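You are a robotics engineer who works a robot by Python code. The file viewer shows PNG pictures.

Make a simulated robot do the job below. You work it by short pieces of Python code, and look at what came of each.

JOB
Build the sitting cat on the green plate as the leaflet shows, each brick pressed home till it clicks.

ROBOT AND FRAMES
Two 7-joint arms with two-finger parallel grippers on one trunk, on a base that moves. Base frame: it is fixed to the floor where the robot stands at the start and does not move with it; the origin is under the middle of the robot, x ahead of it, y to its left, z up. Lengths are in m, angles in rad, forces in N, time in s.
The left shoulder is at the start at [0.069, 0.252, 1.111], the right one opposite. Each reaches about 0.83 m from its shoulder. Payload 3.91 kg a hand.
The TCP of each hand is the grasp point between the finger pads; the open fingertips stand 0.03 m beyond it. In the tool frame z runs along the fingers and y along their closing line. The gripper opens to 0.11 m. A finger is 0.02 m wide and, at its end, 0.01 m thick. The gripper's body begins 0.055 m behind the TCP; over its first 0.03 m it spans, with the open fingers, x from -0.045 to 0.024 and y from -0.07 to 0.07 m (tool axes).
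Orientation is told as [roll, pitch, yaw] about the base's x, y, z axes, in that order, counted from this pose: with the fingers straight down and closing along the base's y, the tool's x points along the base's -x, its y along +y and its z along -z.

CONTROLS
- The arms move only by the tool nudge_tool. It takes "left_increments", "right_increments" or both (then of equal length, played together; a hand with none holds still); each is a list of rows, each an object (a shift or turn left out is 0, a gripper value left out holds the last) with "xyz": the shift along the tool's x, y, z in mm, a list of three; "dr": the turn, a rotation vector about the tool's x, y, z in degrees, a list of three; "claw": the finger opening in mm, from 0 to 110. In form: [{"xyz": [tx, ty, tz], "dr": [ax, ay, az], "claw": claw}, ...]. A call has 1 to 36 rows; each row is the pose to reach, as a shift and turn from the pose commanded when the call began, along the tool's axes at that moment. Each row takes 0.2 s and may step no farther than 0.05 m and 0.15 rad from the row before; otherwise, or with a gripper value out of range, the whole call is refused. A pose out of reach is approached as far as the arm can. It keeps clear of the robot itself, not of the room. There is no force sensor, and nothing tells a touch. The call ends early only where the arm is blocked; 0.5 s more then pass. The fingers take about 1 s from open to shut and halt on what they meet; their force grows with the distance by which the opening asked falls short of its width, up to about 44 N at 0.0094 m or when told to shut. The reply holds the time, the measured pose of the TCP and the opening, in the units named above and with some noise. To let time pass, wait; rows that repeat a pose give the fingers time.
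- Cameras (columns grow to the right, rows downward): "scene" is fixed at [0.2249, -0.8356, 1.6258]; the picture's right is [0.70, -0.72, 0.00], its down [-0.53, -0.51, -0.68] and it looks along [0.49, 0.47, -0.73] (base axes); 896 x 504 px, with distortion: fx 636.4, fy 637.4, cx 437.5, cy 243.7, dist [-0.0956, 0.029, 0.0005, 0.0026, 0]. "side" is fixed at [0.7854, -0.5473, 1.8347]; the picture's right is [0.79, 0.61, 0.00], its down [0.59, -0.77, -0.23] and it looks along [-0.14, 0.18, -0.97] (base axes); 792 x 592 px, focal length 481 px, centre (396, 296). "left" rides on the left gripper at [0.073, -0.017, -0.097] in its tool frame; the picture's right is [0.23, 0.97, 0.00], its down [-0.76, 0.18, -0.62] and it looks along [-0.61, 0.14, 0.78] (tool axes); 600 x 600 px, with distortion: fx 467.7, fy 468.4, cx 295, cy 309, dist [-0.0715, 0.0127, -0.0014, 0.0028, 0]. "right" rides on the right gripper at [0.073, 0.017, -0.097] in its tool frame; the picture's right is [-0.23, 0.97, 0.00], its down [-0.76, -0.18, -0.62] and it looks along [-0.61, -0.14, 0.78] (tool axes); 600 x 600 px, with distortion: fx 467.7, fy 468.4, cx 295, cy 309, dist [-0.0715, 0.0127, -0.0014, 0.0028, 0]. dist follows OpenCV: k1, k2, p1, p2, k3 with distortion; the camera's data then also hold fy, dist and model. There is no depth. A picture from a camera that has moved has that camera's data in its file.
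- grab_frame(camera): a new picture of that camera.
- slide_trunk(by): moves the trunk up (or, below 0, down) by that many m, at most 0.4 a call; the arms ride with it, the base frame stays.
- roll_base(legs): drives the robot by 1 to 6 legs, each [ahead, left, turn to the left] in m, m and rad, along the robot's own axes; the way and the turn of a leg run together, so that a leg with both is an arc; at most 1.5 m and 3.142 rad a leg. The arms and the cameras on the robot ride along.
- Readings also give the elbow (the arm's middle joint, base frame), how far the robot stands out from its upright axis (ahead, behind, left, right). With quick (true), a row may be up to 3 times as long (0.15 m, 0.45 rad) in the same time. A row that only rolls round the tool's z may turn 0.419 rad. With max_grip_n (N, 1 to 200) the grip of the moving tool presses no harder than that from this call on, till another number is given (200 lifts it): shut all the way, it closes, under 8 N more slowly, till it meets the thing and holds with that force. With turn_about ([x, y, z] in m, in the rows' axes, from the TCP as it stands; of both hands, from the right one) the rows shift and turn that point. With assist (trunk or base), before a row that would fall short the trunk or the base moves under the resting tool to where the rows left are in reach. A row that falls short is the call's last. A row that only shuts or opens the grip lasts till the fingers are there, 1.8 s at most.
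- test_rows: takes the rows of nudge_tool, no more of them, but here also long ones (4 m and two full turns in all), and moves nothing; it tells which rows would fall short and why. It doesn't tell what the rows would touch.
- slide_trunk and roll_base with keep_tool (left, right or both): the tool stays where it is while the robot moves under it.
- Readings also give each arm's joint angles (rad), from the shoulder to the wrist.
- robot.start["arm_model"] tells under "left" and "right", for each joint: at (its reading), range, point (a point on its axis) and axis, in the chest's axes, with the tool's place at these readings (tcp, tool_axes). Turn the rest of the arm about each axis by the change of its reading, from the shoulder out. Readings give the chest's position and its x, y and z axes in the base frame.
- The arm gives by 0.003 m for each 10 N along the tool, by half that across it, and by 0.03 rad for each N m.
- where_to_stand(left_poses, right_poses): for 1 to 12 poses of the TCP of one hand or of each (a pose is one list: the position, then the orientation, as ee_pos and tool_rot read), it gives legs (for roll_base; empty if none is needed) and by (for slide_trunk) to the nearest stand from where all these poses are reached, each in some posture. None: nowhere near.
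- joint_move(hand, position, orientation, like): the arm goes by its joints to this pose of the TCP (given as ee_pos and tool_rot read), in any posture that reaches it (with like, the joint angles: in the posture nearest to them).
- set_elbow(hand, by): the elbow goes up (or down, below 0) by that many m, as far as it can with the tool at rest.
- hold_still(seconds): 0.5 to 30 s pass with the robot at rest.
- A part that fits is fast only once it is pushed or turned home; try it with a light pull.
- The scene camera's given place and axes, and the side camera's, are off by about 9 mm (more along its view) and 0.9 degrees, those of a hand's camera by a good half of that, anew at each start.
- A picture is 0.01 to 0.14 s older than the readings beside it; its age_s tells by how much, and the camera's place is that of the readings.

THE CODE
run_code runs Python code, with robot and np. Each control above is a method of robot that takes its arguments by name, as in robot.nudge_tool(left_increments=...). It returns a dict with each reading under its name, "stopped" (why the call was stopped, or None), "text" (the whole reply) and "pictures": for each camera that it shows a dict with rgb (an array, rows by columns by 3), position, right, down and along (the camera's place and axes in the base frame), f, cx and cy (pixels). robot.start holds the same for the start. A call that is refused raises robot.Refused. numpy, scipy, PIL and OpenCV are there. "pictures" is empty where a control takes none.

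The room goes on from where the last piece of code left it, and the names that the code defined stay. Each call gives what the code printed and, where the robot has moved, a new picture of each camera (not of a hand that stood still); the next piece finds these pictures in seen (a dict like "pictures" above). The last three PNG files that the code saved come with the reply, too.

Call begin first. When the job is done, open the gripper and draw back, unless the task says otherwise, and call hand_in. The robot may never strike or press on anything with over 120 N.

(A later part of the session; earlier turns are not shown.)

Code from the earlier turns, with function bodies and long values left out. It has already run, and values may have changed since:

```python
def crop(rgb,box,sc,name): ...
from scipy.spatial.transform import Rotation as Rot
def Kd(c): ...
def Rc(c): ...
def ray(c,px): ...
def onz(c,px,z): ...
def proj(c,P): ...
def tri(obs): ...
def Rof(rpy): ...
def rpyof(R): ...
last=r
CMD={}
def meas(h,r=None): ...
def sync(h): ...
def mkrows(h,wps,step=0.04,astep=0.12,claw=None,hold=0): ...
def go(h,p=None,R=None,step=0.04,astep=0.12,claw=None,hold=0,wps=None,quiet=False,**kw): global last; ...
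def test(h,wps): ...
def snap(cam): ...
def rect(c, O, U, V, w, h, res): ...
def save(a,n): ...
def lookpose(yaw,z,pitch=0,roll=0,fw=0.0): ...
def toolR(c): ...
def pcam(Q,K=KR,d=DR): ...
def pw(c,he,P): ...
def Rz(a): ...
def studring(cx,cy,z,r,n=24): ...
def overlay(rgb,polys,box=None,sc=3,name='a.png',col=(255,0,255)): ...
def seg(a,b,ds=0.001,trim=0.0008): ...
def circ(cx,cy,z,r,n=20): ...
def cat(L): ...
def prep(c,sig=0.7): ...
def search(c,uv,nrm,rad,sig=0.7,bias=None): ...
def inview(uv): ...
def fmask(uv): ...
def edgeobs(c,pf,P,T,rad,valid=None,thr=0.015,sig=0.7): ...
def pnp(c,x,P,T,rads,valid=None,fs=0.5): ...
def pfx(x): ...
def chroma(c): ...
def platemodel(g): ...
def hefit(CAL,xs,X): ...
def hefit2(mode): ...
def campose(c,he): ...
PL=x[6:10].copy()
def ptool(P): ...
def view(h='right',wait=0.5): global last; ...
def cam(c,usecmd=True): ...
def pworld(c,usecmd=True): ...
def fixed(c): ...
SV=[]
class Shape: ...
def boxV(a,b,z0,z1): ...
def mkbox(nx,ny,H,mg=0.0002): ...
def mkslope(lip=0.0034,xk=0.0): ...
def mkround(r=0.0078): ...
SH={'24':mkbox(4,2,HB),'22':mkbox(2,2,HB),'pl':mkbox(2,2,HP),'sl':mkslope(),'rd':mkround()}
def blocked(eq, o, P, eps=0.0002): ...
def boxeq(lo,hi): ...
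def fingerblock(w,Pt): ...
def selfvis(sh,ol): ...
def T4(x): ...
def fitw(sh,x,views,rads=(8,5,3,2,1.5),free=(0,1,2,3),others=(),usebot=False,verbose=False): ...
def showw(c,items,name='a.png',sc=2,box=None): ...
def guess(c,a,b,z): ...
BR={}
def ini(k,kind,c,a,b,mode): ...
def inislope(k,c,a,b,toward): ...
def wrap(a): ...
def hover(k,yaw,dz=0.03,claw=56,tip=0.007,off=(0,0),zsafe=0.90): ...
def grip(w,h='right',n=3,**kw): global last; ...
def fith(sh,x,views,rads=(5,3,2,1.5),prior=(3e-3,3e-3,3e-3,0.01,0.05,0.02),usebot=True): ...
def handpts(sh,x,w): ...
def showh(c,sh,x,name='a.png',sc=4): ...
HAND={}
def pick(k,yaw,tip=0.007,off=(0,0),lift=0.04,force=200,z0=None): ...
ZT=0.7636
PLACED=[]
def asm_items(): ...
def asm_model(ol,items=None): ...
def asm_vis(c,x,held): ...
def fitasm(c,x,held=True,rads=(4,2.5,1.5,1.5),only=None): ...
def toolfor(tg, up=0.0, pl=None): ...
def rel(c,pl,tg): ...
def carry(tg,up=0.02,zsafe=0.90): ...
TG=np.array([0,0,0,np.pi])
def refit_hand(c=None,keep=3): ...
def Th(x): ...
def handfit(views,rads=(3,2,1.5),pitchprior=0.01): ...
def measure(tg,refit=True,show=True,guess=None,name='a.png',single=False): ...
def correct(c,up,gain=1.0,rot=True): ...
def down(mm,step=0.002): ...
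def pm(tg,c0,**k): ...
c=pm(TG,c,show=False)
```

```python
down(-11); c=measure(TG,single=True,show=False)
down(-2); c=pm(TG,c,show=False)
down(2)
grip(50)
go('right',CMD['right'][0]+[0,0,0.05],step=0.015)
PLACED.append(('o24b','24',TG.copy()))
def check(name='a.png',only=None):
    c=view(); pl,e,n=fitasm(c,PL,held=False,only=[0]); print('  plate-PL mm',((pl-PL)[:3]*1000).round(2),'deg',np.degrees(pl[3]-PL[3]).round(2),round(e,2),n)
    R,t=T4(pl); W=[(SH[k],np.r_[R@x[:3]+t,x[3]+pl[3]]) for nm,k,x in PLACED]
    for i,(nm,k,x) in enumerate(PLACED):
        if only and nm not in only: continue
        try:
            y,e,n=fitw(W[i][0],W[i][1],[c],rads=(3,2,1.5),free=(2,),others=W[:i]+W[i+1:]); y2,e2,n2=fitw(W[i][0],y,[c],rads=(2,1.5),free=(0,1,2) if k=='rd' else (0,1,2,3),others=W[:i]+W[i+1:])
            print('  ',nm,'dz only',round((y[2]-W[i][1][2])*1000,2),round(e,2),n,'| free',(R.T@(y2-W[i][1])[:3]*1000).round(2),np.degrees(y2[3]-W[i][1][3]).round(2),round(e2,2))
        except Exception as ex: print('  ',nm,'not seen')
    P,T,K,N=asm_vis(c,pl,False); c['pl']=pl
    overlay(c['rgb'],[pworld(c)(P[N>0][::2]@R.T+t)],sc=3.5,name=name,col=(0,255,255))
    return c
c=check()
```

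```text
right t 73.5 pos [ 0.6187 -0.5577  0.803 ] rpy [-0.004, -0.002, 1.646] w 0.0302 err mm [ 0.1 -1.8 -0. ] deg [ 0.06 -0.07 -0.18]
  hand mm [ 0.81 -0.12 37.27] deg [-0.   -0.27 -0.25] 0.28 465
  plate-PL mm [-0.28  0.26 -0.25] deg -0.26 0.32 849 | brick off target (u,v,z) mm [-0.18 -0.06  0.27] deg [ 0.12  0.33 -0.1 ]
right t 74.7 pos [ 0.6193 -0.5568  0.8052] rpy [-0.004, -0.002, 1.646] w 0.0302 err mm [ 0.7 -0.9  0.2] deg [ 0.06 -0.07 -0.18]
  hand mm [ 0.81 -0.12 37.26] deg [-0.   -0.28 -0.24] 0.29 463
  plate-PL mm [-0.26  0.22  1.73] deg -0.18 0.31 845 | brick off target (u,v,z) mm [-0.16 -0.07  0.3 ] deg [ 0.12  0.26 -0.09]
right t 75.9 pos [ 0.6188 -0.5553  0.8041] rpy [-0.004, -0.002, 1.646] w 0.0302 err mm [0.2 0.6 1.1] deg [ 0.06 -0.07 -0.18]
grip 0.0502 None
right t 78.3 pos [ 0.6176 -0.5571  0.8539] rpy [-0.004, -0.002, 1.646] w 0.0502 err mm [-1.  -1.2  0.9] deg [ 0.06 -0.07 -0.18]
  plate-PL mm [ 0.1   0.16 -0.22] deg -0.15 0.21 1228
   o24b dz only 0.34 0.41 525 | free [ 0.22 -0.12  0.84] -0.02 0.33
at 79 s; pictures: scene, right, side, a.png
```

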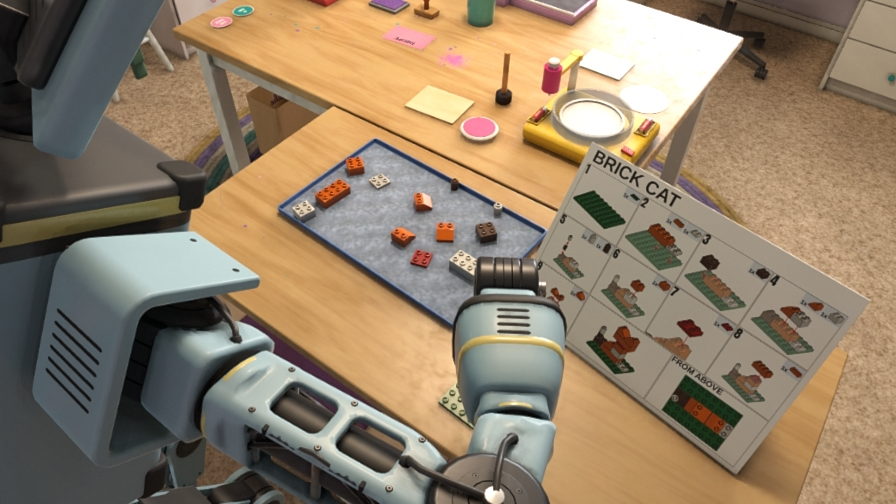

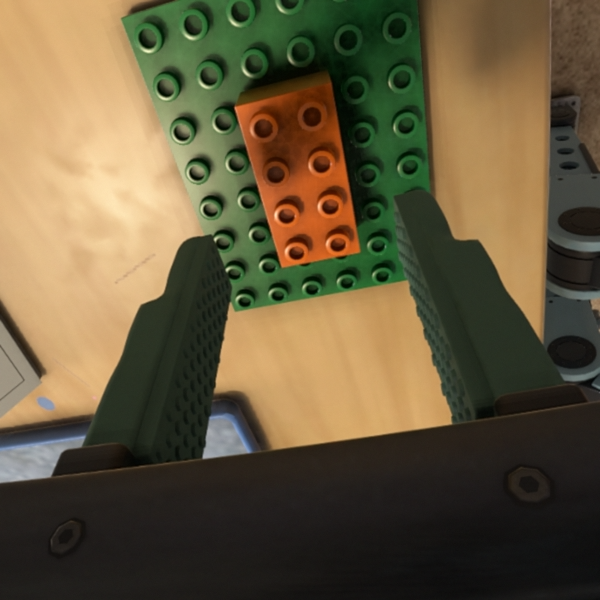

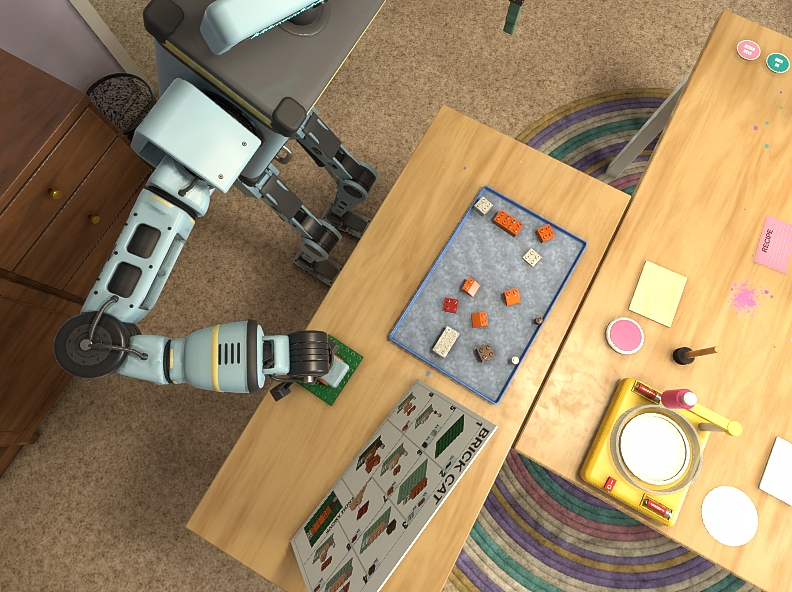

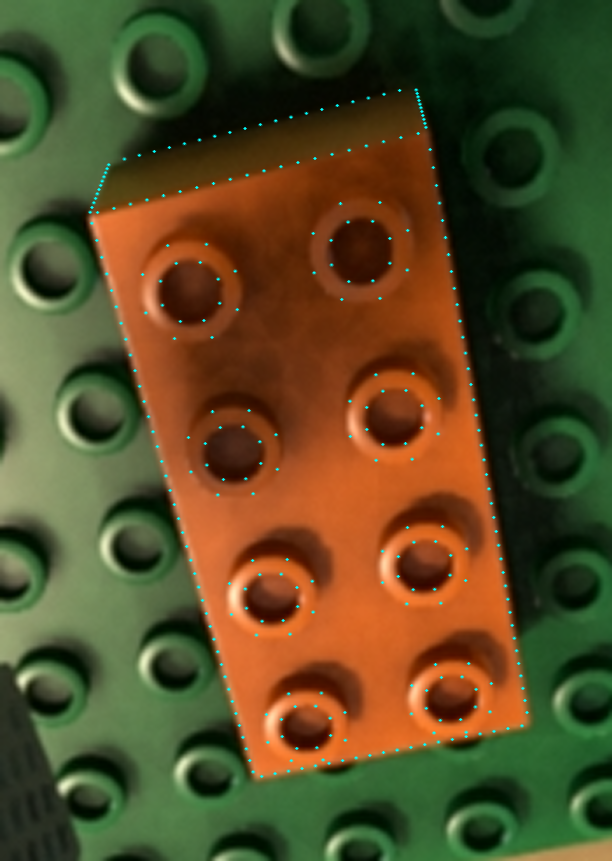

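```python
PL[3]+=np.radians(-0.15)
x=BR['wp'][1]
print(test('right',[((x[0],x[1],0.9),(0,0,1.454)),((x[0],x[1],0.795),(0,0,1.454))]))
print(test('right',[((x[0],x[1],0.9),(0,0,-0.117)),((x[0],x[1],0.795),(0,0,-0.117))]))
c=hover('wp',1.454,tip=0.0025,claw=50,dz=0.025)
print(last['right_joint angles'],last['chest position'])
```

```text
right hand would fall short: row 2 (row 2: the arm is stretched; short by 0.047 m and 0.0 rad; the last pose is in reach with the trunk moved by -0.05 m; with assist the robot looks for a place from which the rows are in reach)
right hand would fall short: row 2 (row 2: the arm is stretched; short by 0.047 m and 0.0 rad; the last pose is in reach with the trunk moved by -0.05 m; with assist the robot looks for a place from which the rows are in reach)
right t 83.8 pos [ 0.8302 -0.0724  0.8419] rpy [0.001, 0.001, 1.454] w 0.0502 err mm [-0.9 -1.6 20.8] deg [-0.05  0.06 -0.  ]
wp fit [ 0.8321 -0.0708  0.7636 -0.1264] 0.23 80 free z [ 0.832  -0.0715  0.7656 -0.1267] 0.21
[1.874, -0.309, -1.283, 0.243, 1.192, -1.478, -0.775] [0.2396, -0.1642, 1.13]
at 84 s; pictures: scene, right, side, a.png
```

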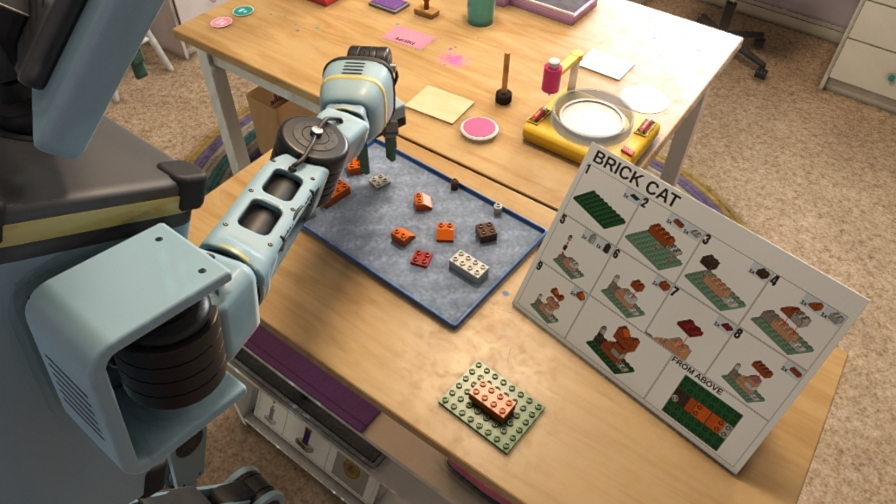

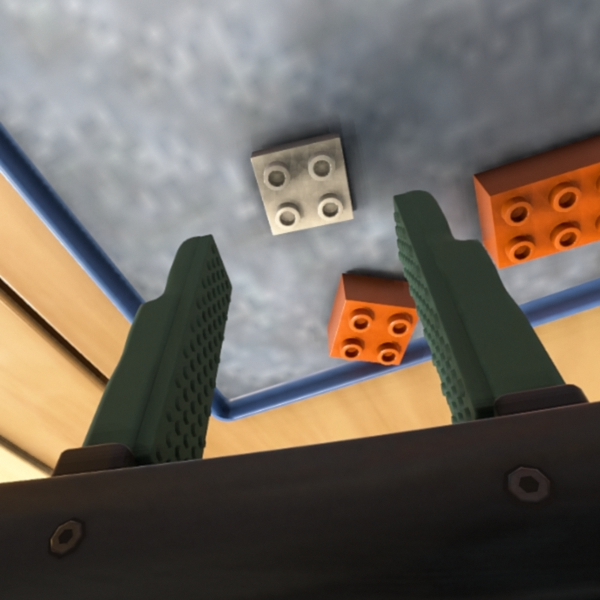

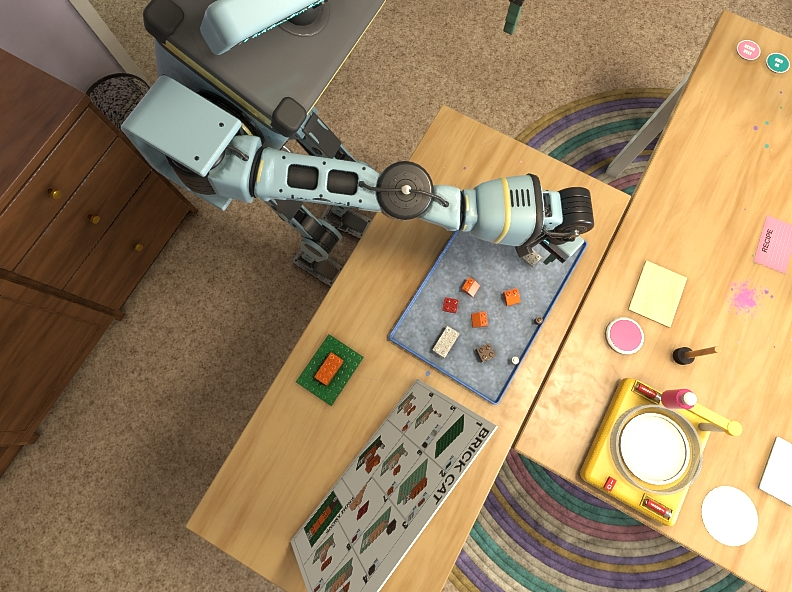

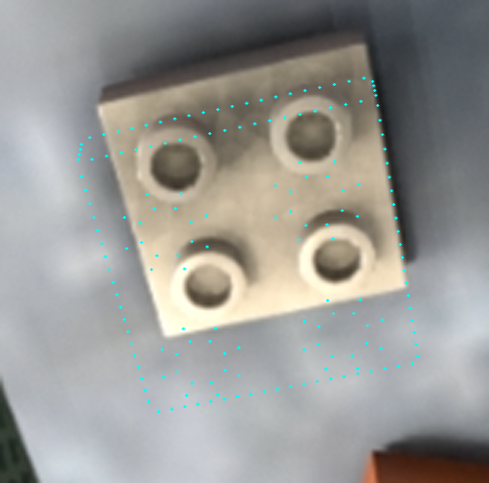

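```python
BR['wp'][1]=np.array([0.8311,-0.0708,ZT,-0.1167])
sync('right')
go('right',(0.78,-0.12,0.90))
go('right',(0.66,-0.38,0.93))
last=robot.roll_base(legs=[[0.05,0.12,0]]); print(last['text'])
```

```text
right t 85.7 pos [ 0.7786 -0.12    0.8987] rpy [0.0, 0.001, 1.454] w 0.0502 err mm [-1.4  0.  -1.3] deg [-0.01 -0.06  0.  ]
right t 87.8 pos [ 0.6586 -0.381   0.929 ] rpy [-0.003, 0.0, 1.456] w 0.0502 err mm [-1.4 -1.  -1. ] deg [ 0.03 -0.23  0.11]
time_s: 89.7
left_ee_pos: [0.5199, 0.219, 1.0804]
left_tool_rot: [0.0, 0.0, 0.14]
left_grip_width: 0.1101
left_joint angles: [2.32, 1.257, -1.347, 2.147, -1.237, 1.909, -2.185]
left_elbow: [0.3036, 0.4114, 1.1585]
right_ee_pos: [0.659, -0.3809, 0.9288]
right_tool_rot: [-0.001, 0.002, 1.456]
right_grip_width: 0.0502
right_joint angles: [1.705, 1.005, -1.14, 2.108, 1.468, -1.775, -0.265]
right_elbow: [0.5215, -0.6491, 1.0609]
trunk travel left (down, up): [-0.383, 0.131]
robot x, y, heading: [0.1866, -0.1698, 0.139]
stands out: [0.496, 0.297, 0.63, 0.592]
chest position: [0.2392, -0.1639, 1.1291]
chest axes: [[0.872, 0.1211, -0.4742], [-0.1375, 0.9905, 0.0], [0.4697, 0.0652, 0.8804]]
stopped in leg 1: the robot was blocked (the scanner: something stands in the base's way); the commanded pose is now the measured one
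at 90 s; pictures: scene, right, side
```

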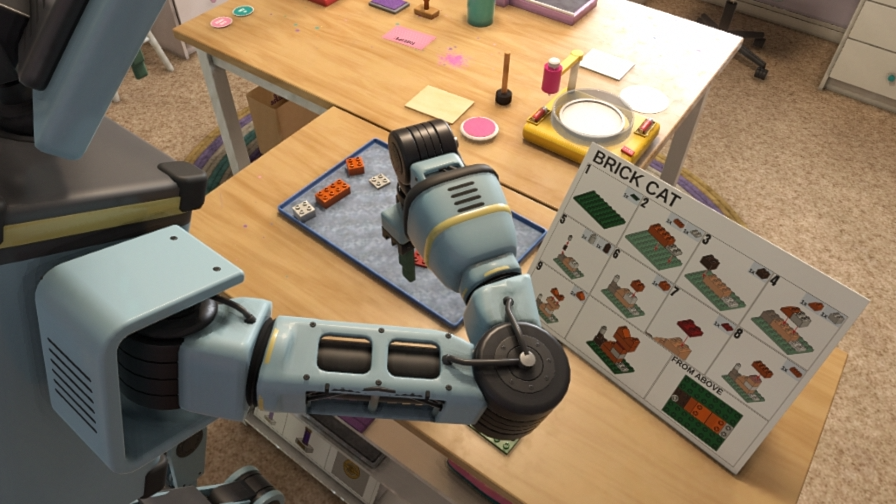

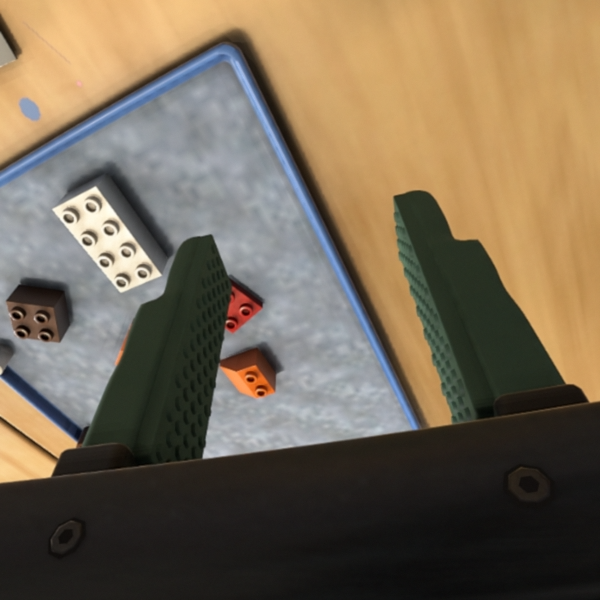

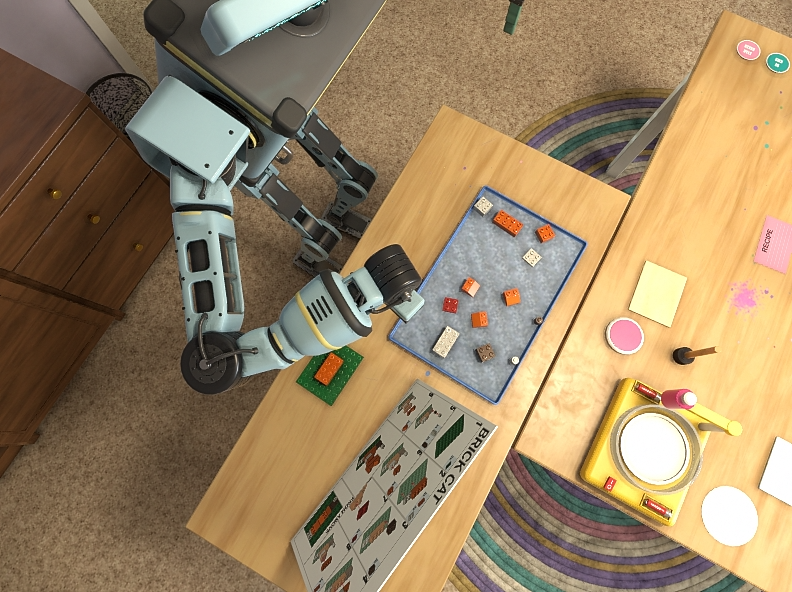

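```python
last=robot.roll_base(legs=[[-0.003,0.10,0]]); print(last['text'])
```

```text
time_s: 91.4
left_ee_pos: [0.5022, 0.3168, 1.0801]
left_tool_rot: [0.002, 0.0, 0.14]
left_grip_width: 0.1101
left_joint angles: [2.32, 1.257, -1.347, 2.145, -1.236, 1.909, -2.185]
left_elbow: [0.2861, 0.5097, 1.1577]
right_ee_pos: [0.6413, -0.2826, 0.9285]
right_tool_rot: [-0.001, 0.002, 1.456]
right_grip_width: 0.0502
right_joint angles: [1.705, 1.005, -1.14, 2.108, 1.468, -1.775, -0.265]
right_elbow: [0.5019, -0.5539, 1.0617]
trunk travel left (down, up): [-0.383, 0.131]
robot x, y, heading: [0.1735, -0.0728, 0.139]
stands out: [0.496, 0.297, 0.629, 0.592]
chest position: [0.2218, -0.068, 1.1276]
chest axes: [[0.8721, 0.1213, -0.474], [-0.1375, 0.9905, 0.0005], [0.4696, 0.0647, 0.8805]]
at 91 s; pictures: scene, right, left, side
```

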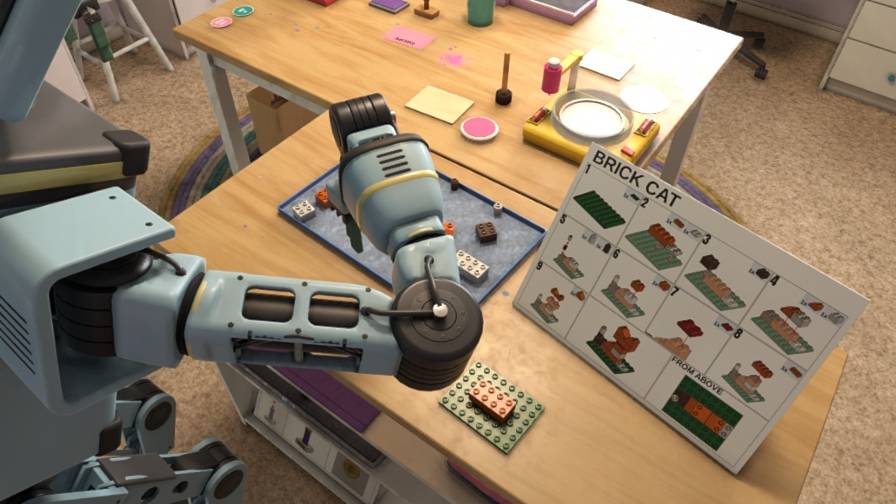

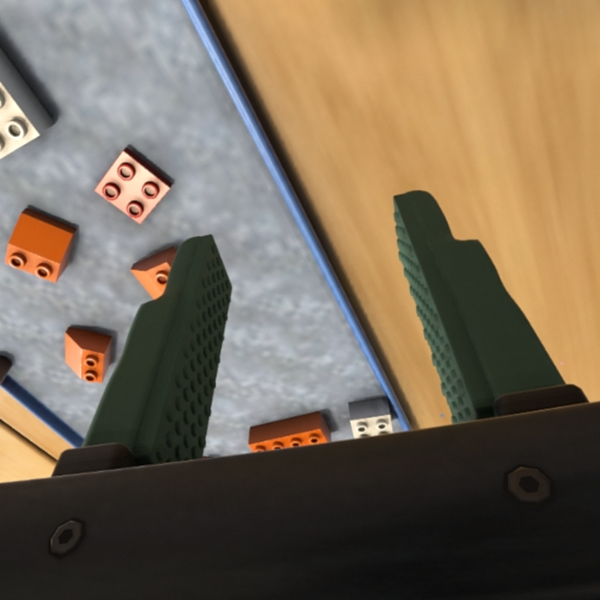

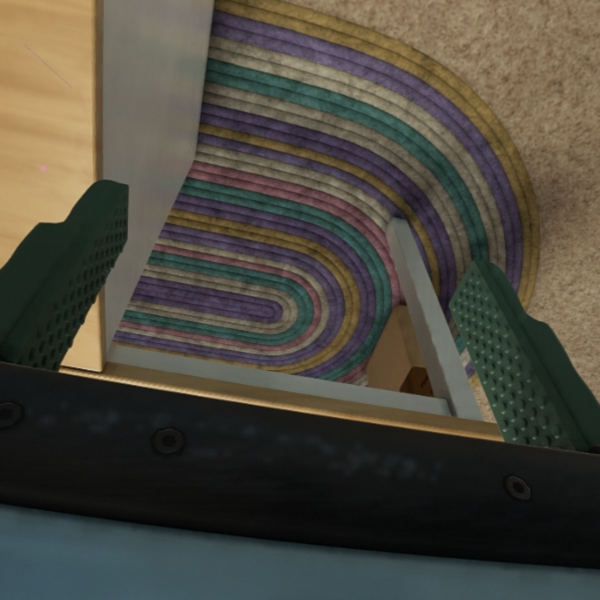

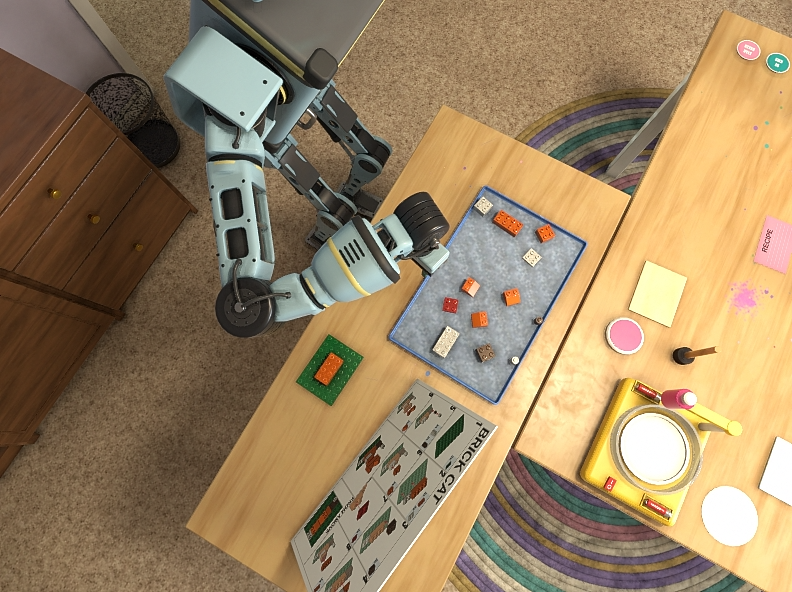

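```python
last=robot.slide_trunk(by=-0.05); print(last['text'])
sync('right'); sync('left')
def reach(p,yaw): return test('right',[((p[0],p[1],0.88),(0,0,yaw)),((p[0],p[1],0.793),(0,0,yaw))])
for k in ('wp','o22','br22','s2','w22'): print(k,reach(BR[k][1],0.8))
for k,a,b in [('br1',(480,383),(283,395)),('w1',(314,394),(123,394))]:
    P,e=tri([(fixed(SV[0]),a),(fixed(SV[1]),b)]); print(k,P,e); BR[k]=['rd',np.array([P[0],P[1],ZT,0])]
    y=fitw(SH['rd'],BR[k][1],SV[:2],rads=(4,3,2,1.5),free=(0,1)); print(y); BR[k][1]=y[0]; print(reach(y[0],0.1))
```

```text
time_s: 92.6
left_ee_pos: [0.5037, 0.3178, 1.0309]
left_tool_rot: [-0.002, -0.004, 0.139]
left_grip_width: 0.1101
left_joint angles: [2.089, 1.236, -1.0, 2.173, -1.258, 2.011, -2.136]
left_elbow: [0.3054, 0.5079, 1.0811]
right_ee_pos: [0.6417, -0.2815, 0.8805]
right_tool_rot: [0.001, 0.0, 1.456]
right_grip_width: 0.0502
right_joint angles: [1.503, 0.922, -0.813, 2.14, 1.379, -1.957, -0.278]
right_elbow: [0.505, -0.5354, 0.9581]
trunk travel left (down, up): [-0.333, 0.181]
robot x, y, heading: [0.1735, -0.0724, 0.139]
stands out: [0.496, 0.31, 0.632, 0.582]
chest position: [0.2315, -0.0631, 1.0805]
chest axes: [[0.842, 0.1169, -0.5267], [-0.1375, 0.9905, 0.0], [0.5217, 0.0724, 0.85]]
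wp every row is in reach
o22 every row is in reach
br22 every row is in reach
s2 every row is in reach
w22 every row is in reach
br1 [ 0.9228 -0.1895  0.7863] [np.float64(0.9), np.float64(0.9)]
(array([ 0.9253, -0.1879,  0.7636,  0.    ]), 0.46964954490763566, 92)
right hand would fall short: row 1, 2 (row 1: the arm is stretched; short by 0.012 m and 0.052 rad; the last pose is in reach with the trunk moved by -0.1 m; with assist the robot looks for a place from which the rows are in reach)
w1 [ 0.9318 -0.2953  0.7845] [np.float64(0.5), np.float64(0.5)]
(array([ 0.9322, -0.295 ,  0.7636,  0.    ]), 0.36394405916551215, 90)
right hand would fall short: row 1, 2 (row 1: the arm is stretched; short by 0.007 m and 0.035 rad; the last pose is in reach with the trunk moved by -0.05 m; with assist the robot looks for a place from which the rows are in reach)
at 93 s; pictures: scene, right, left, side
```

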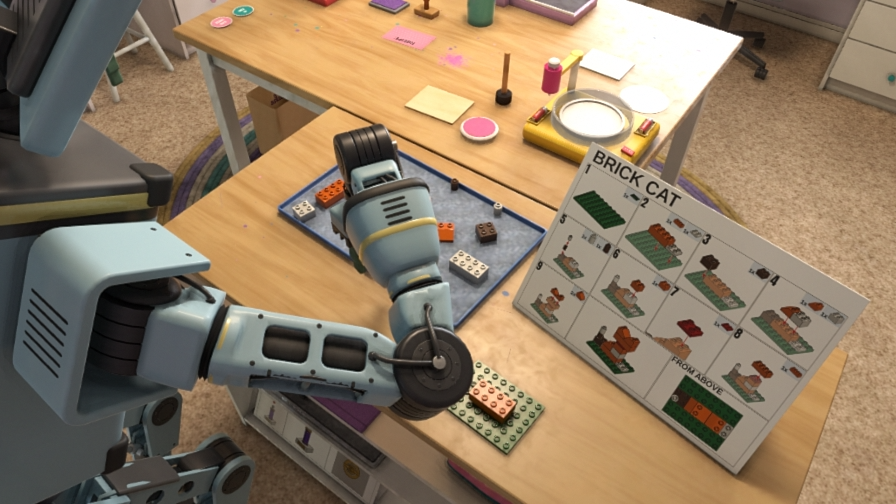

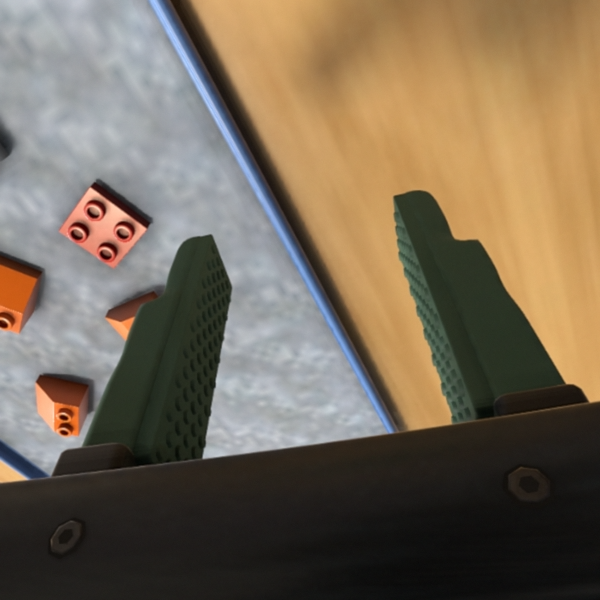

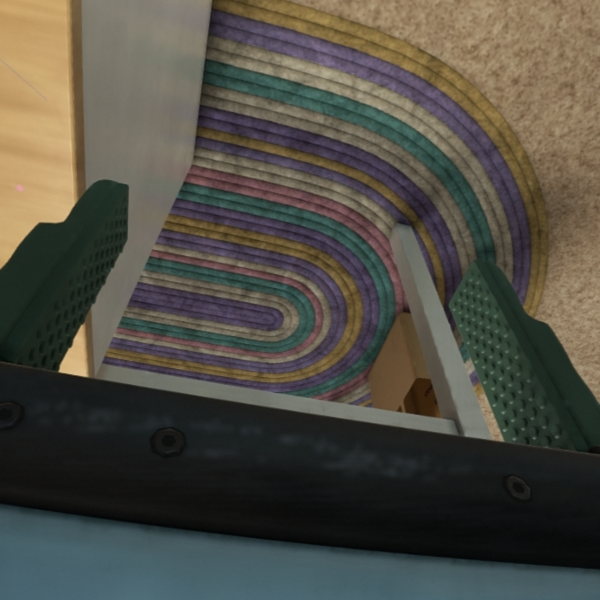

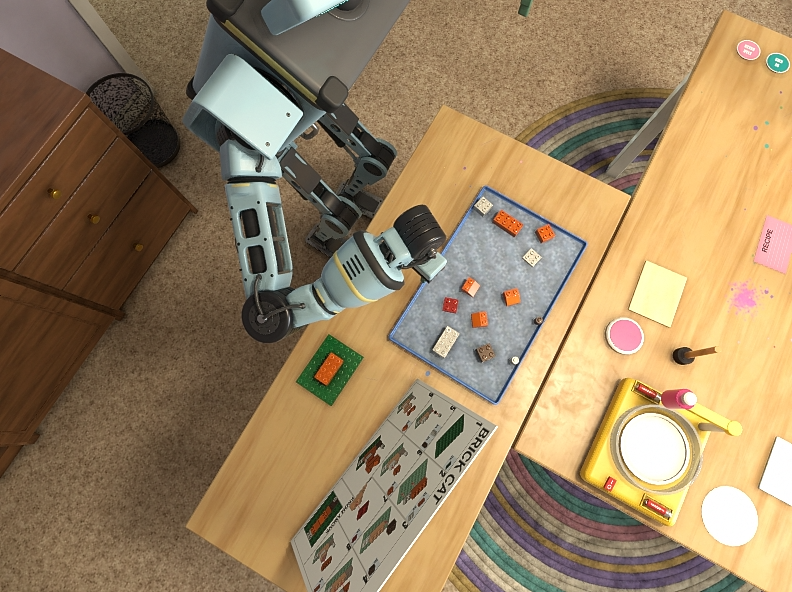

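```python
last=robot.set_elbow(hand='right',by=0.12); print(last['right_elbow'],last['right_joint angles'],last['right_ee_pos'],last['stopped'])
ERR=[]
_go=go
def go(h,*a,**k):
    q=k.pop('quiet',False); r=_go(h,*a,quiet=True,**k)
    pm_,Rm=meas(h); e=(pm_-CMD[h][0])*1000; ERR.append(np.r_[e,np.degrees(Rot.from_matrix(Rm@CMD[h][1].T).as_rotvec())])
    if not q or np.linalg.norm(e)>4: print(h[0],'t',r['time_s'],'pos',pm_,'rpy',r[h+'_tool_rot'],'w',r[h+'_grip_width'],'err',e.round(1),'elbow',np.round(r[h+'_elbow'],2))
    if 'short' in r['text']: print(r['text'].splitlines()[-1])
    return r
c=hover('wp',1.454,tip=0.0025,claw=50,dz=0.025)
print(np.array(ERR).round(2))
```

```text
[0.5087, -0.5574, 1.078] [2.176, 1.061, -1.63, 2.14, 1.583, -1.545, -0.239] [0.6421, -0.2814, 0.88] None
r t 97.2 pos [ 0.8318 -0.0736  0.8967] rpy [0.004, -0.001, 1.455] w 0.0502 err [ 0.7 -2.8 -3.3] elbow [ 0.61 -0.29  1.08]
r t 98.4 pos [ 0.8319 -0.0712  0.8182] rpy [0.002, 0.0, 1.455] w 0.0502 err [ 0.8 -0.4 -2.9] elbow [ 0.62 -0.29  1.04]
wp fit [ 0.8306 -0.0693  0.7636 -0.114 ] 0.4 208 free z [ 0.8299 -0.0707  0.767  -0.1181] 0.18
[[ 0.1  -0.2  -2.2   0.06 -0.01 -0.06]
 [ 0.7  -2.8  -3.3   0.08  0.22  0.06]
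 [ 0.8  -0.4  -2.9   0.01  0.11  0.06]]
at 99 s; pictures: scene, right, side, a.png
```

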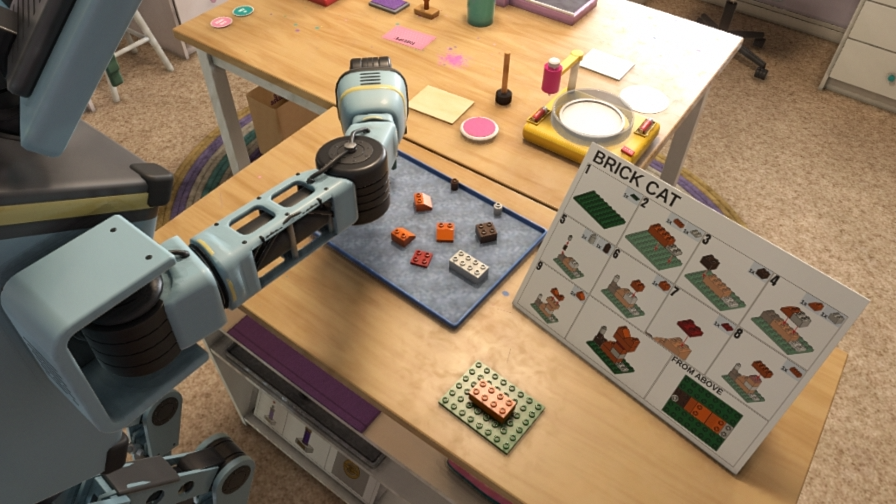

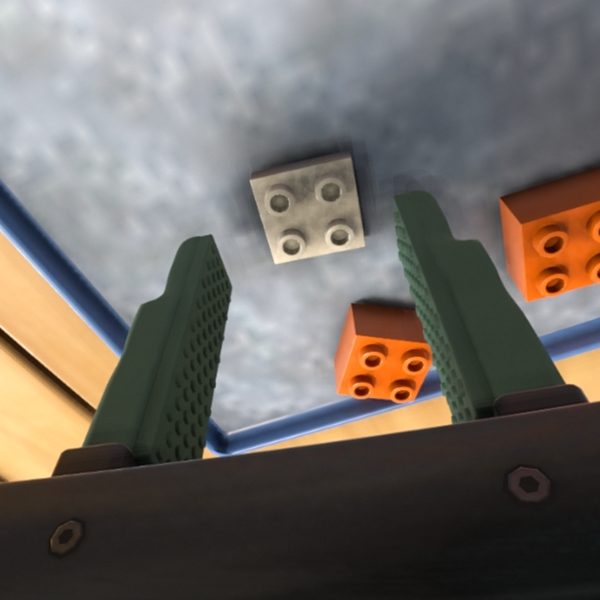

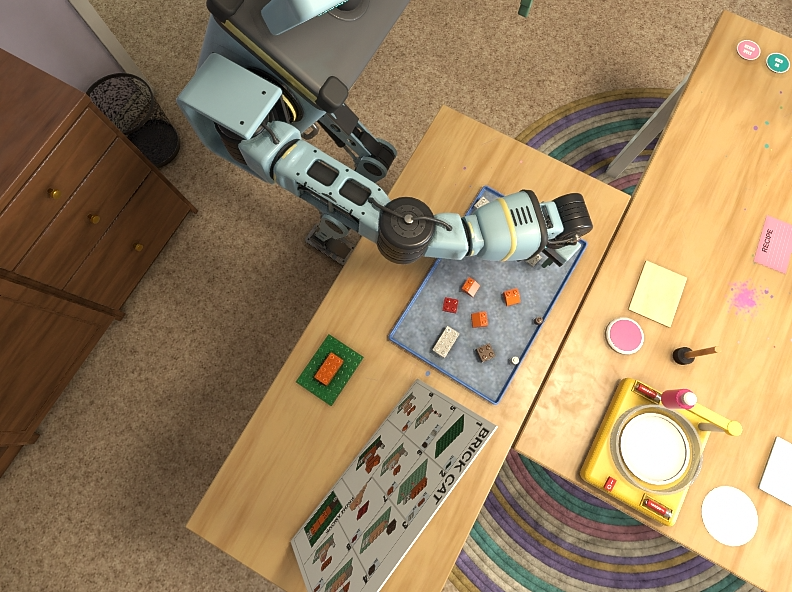

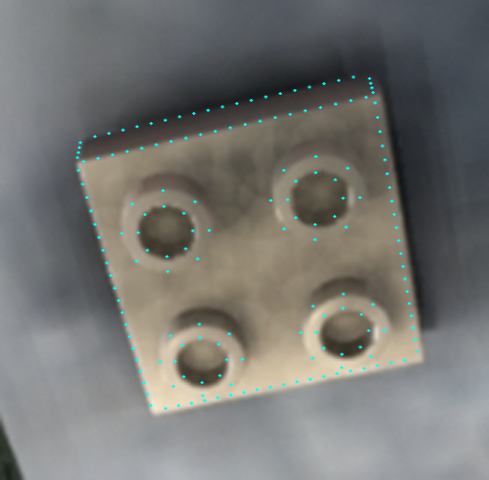

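```python
def anchor(d,a=(0,0,0),h='right'):
    p,R=CMD[h]; CMD[h]=(p+np.array(d)/1000,Rot.from_rotvec(np.radians(a)).as_matrix()@R); ERR.clear()
anchor((0.7,-0.4,-3.2),(0.04,0.08,0.02))
BR['wp'][1]=np.array([0.8306,-0.0711,ZT,-0.118])
c=hover('wp',1.453,tip=0.0025,claw=50,dz=0.012)
```

```text
r t 99.6 pos [ 0.8291 -0.0718  0.8088] rpy [0.002, 0.0, 1.455] w 0.0502 err [-1.5 -0.7  0.7] elbow [ 0.61 -0.29  1.04]
wp fit [ 0.8307 -0.0713  0.7636 -0.1191] 0.23 276 free z [ 0.8308 -0.071   0.763  -0.1197] 0.21
at 100 s; pictures: scene, right, side, a.png
```

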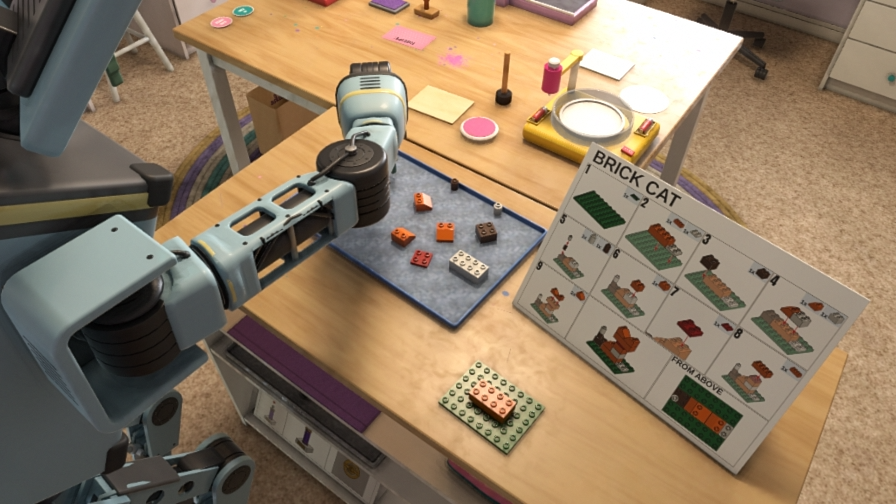

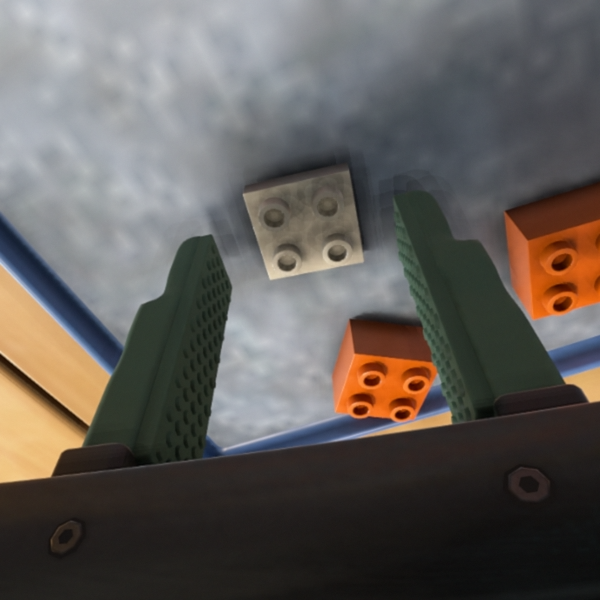

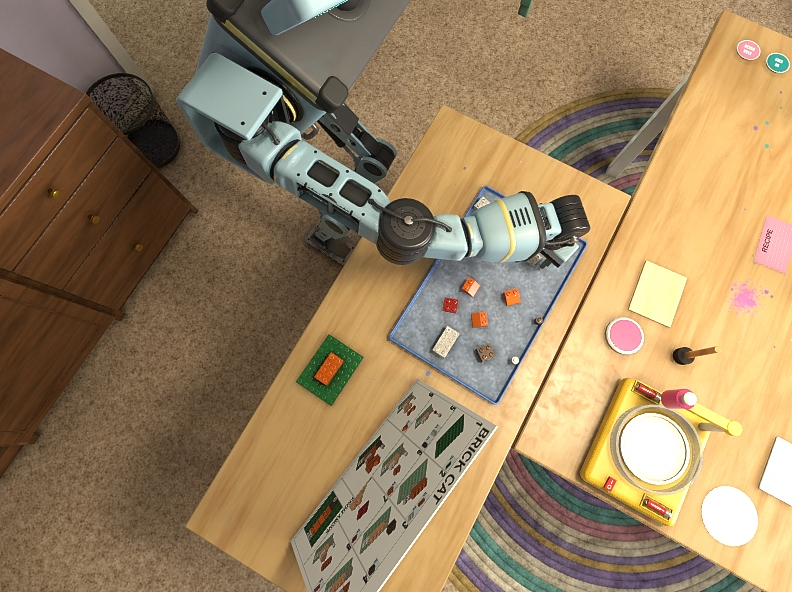

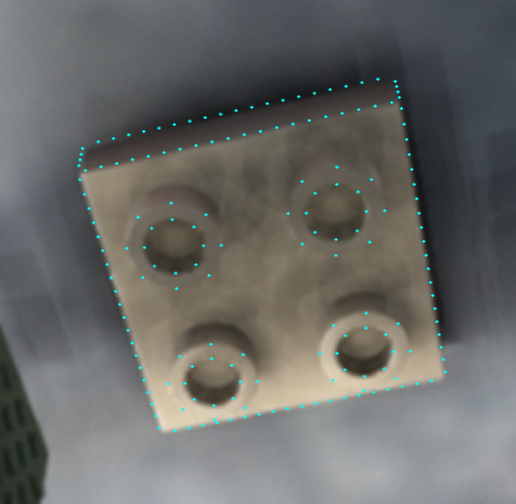

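```python
def pick(k,yaw,tip=0.007,off=(0,0),lift=0.03,force=200,z0=None):
    kind,x=BR[k]; R=Rof((0,0,yaw)); p=np.array([x[0],x[1],(z0 or ZT)+0.03+tip])+R@np.r_[off,0]
    go('right',p,R,step=0.008,hold=1)
    grip(0,max_grip_n=force)
    go('right',p+[0,0,lift],R,step=0.01)
    c=view()
    q=np.round(wrap(x[3]-yaw)/(np.pi/2))*np.pi/2 if kind=='sl' else 0
    x0=np.array([-off[0],-off[1],0.03+tip,0,0,q])
    y,e,n=fith(SH[kind],x0,[c],prior=(3e-3,3e-3,3e-3,0.01,0.05,0.02)); print('in hand (loose) mm',y[:3]*1000,'deg',np.degrees(y[3:]),round(e,2),n)
    HAND.update(k=k,kind=kind,x=y,views=[c]); y,e,n=handfit([c]); HAND['x']=y; print('in hand mm',y[:3]*1000,'deg',np.degrees(y[3:]),round(e,2),n)
    showh(c,SH[kind],y)
    return c
c=pick('wp',1.452,tip=0.0015)
```

```text
r t 101.0 pos [ 0.8304 -0.0723  0.796 ] rpy [0.002, 0.0, 1.455] w 0.0502 err [-0.3 -1.   0.9] elbow [ 0.62 -0.29  1.03]
grip 0.0305 None
r t 103.4 pos [ 0.8303 -0.0719  0.8258] rpy [-0.006, 0.006, 1.456] w 0.0305 err [-0.4 -0.6  0.7] elbow [ 0.61 -0.29  1.04]
in hand (loose) mm [-1.1656 -0.2446 32.6892] deg [ 0.0876 -0.8332 -0.4431] 0.2 252
in hand mm [-1.1803 -0.261  32.7109] deg [ 0.0002 -0.8518 -0.4675] 0.2 253
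at 104 s; pictures: scene, right, side, a.png
```

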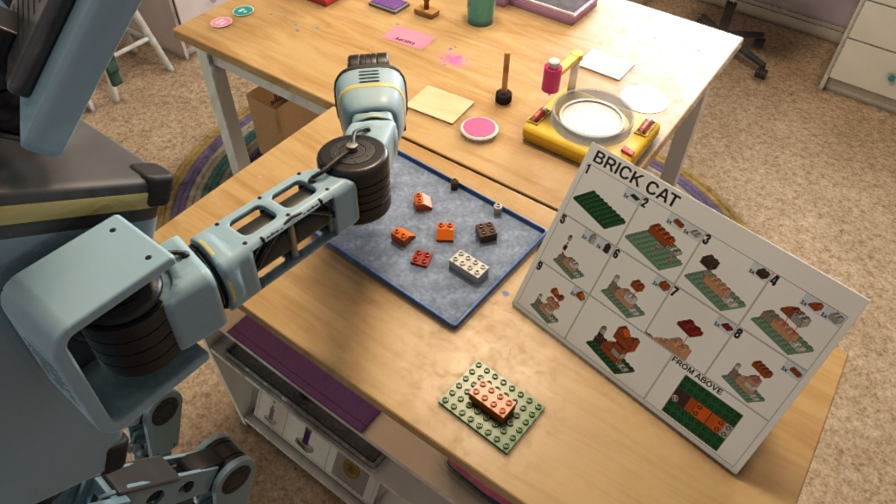

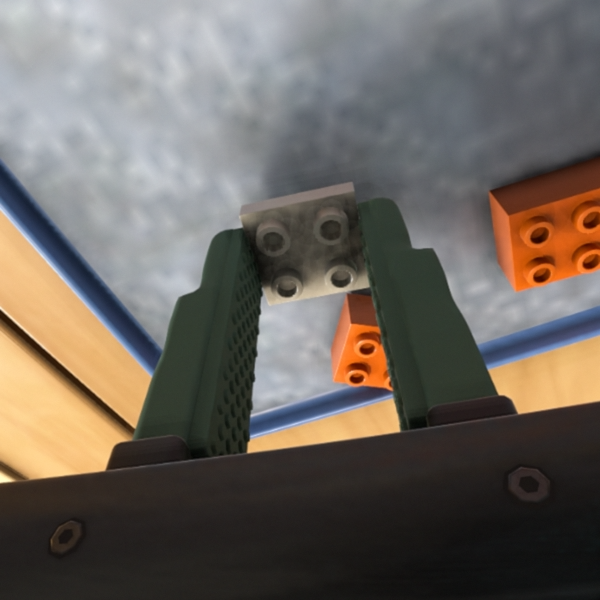

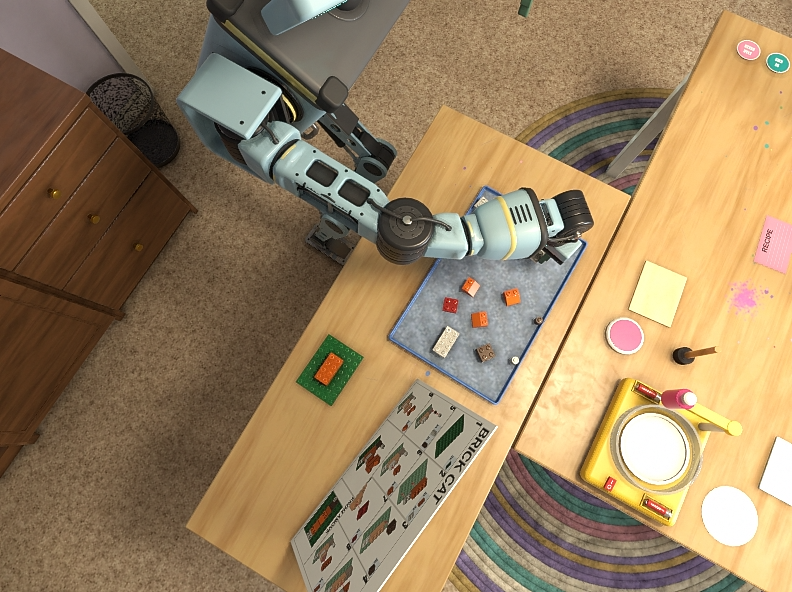

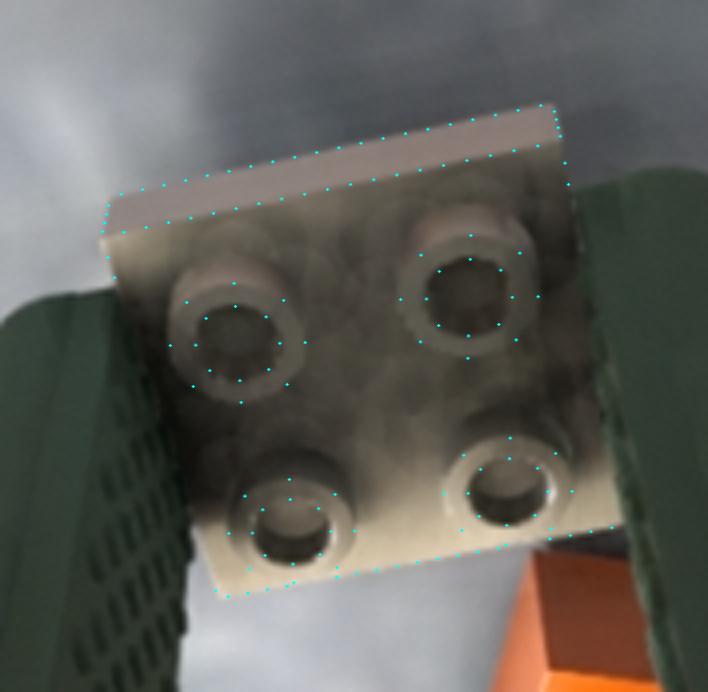

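```python
def toolfor(tg,up=0.0,pl=None,pitchgain=0.5):
    Rp,tp=T4(PL if pl is None else pl); Rb=Rp@Rz(tg[3]); tb=Rp@np.r_[tg[:2],tg[2]+up]+tp
    x=HAND['x'].copy(); x[3]=0; x[4]*=pitchgain; Rh,th=Th(x); R=Rb@Rh.T; return tb-R@th,R
def correct(c,up,gain=1.0,rot=True,du=0,dv=0):
    Rp,_=T4(c['pl']); p,R=CMD['right']
    d=np.array([(du-c['d'][0])*gain,(dv-c['d'][1])*gain,up*1000-c['d'][2]])/1000
    a=np.radians(c['a'])*np.array([0.4,0.4,0.7])*(1 if rot else 0)
    if HAND['kind']=='rd': a[2]=0
    dR=Rot.from_rotvec(-Rp@a).as_matrix()
    th=HAND['x'][:3]; pb=p+R@th+Rp@d; R2=dR@R
    go('right',pb-R2@th,R2,step=0.004,hold=1)
TG=np.array([0.048,0,0,np.pi])
carry(TG+[0.002,0,0,0],0.028); c=measure(TG)
```

```text
r t 112.0 pos [ 0.623  -0.6086  0.8273] rpy [0.0, 0.013, 1.651] w 0.0305 err [ 0.4 -0.7  0.9] elbow [ 0.32 -0.64  1.07]
  hand mm [-1.07 -0.23 32.52] deg [ 0.   -0.79 -0.37] 0.25 500
  plate-PL mm [ 0.46  0.16 -0.21] deg -0.09 0.33 1005 | brick off target (u,v,z) mm [ 2.42 -0.44 28.4 ] deg [-0.03  0.05  0.09]
at 112 s; pictures: scene, right, side, a.png
```

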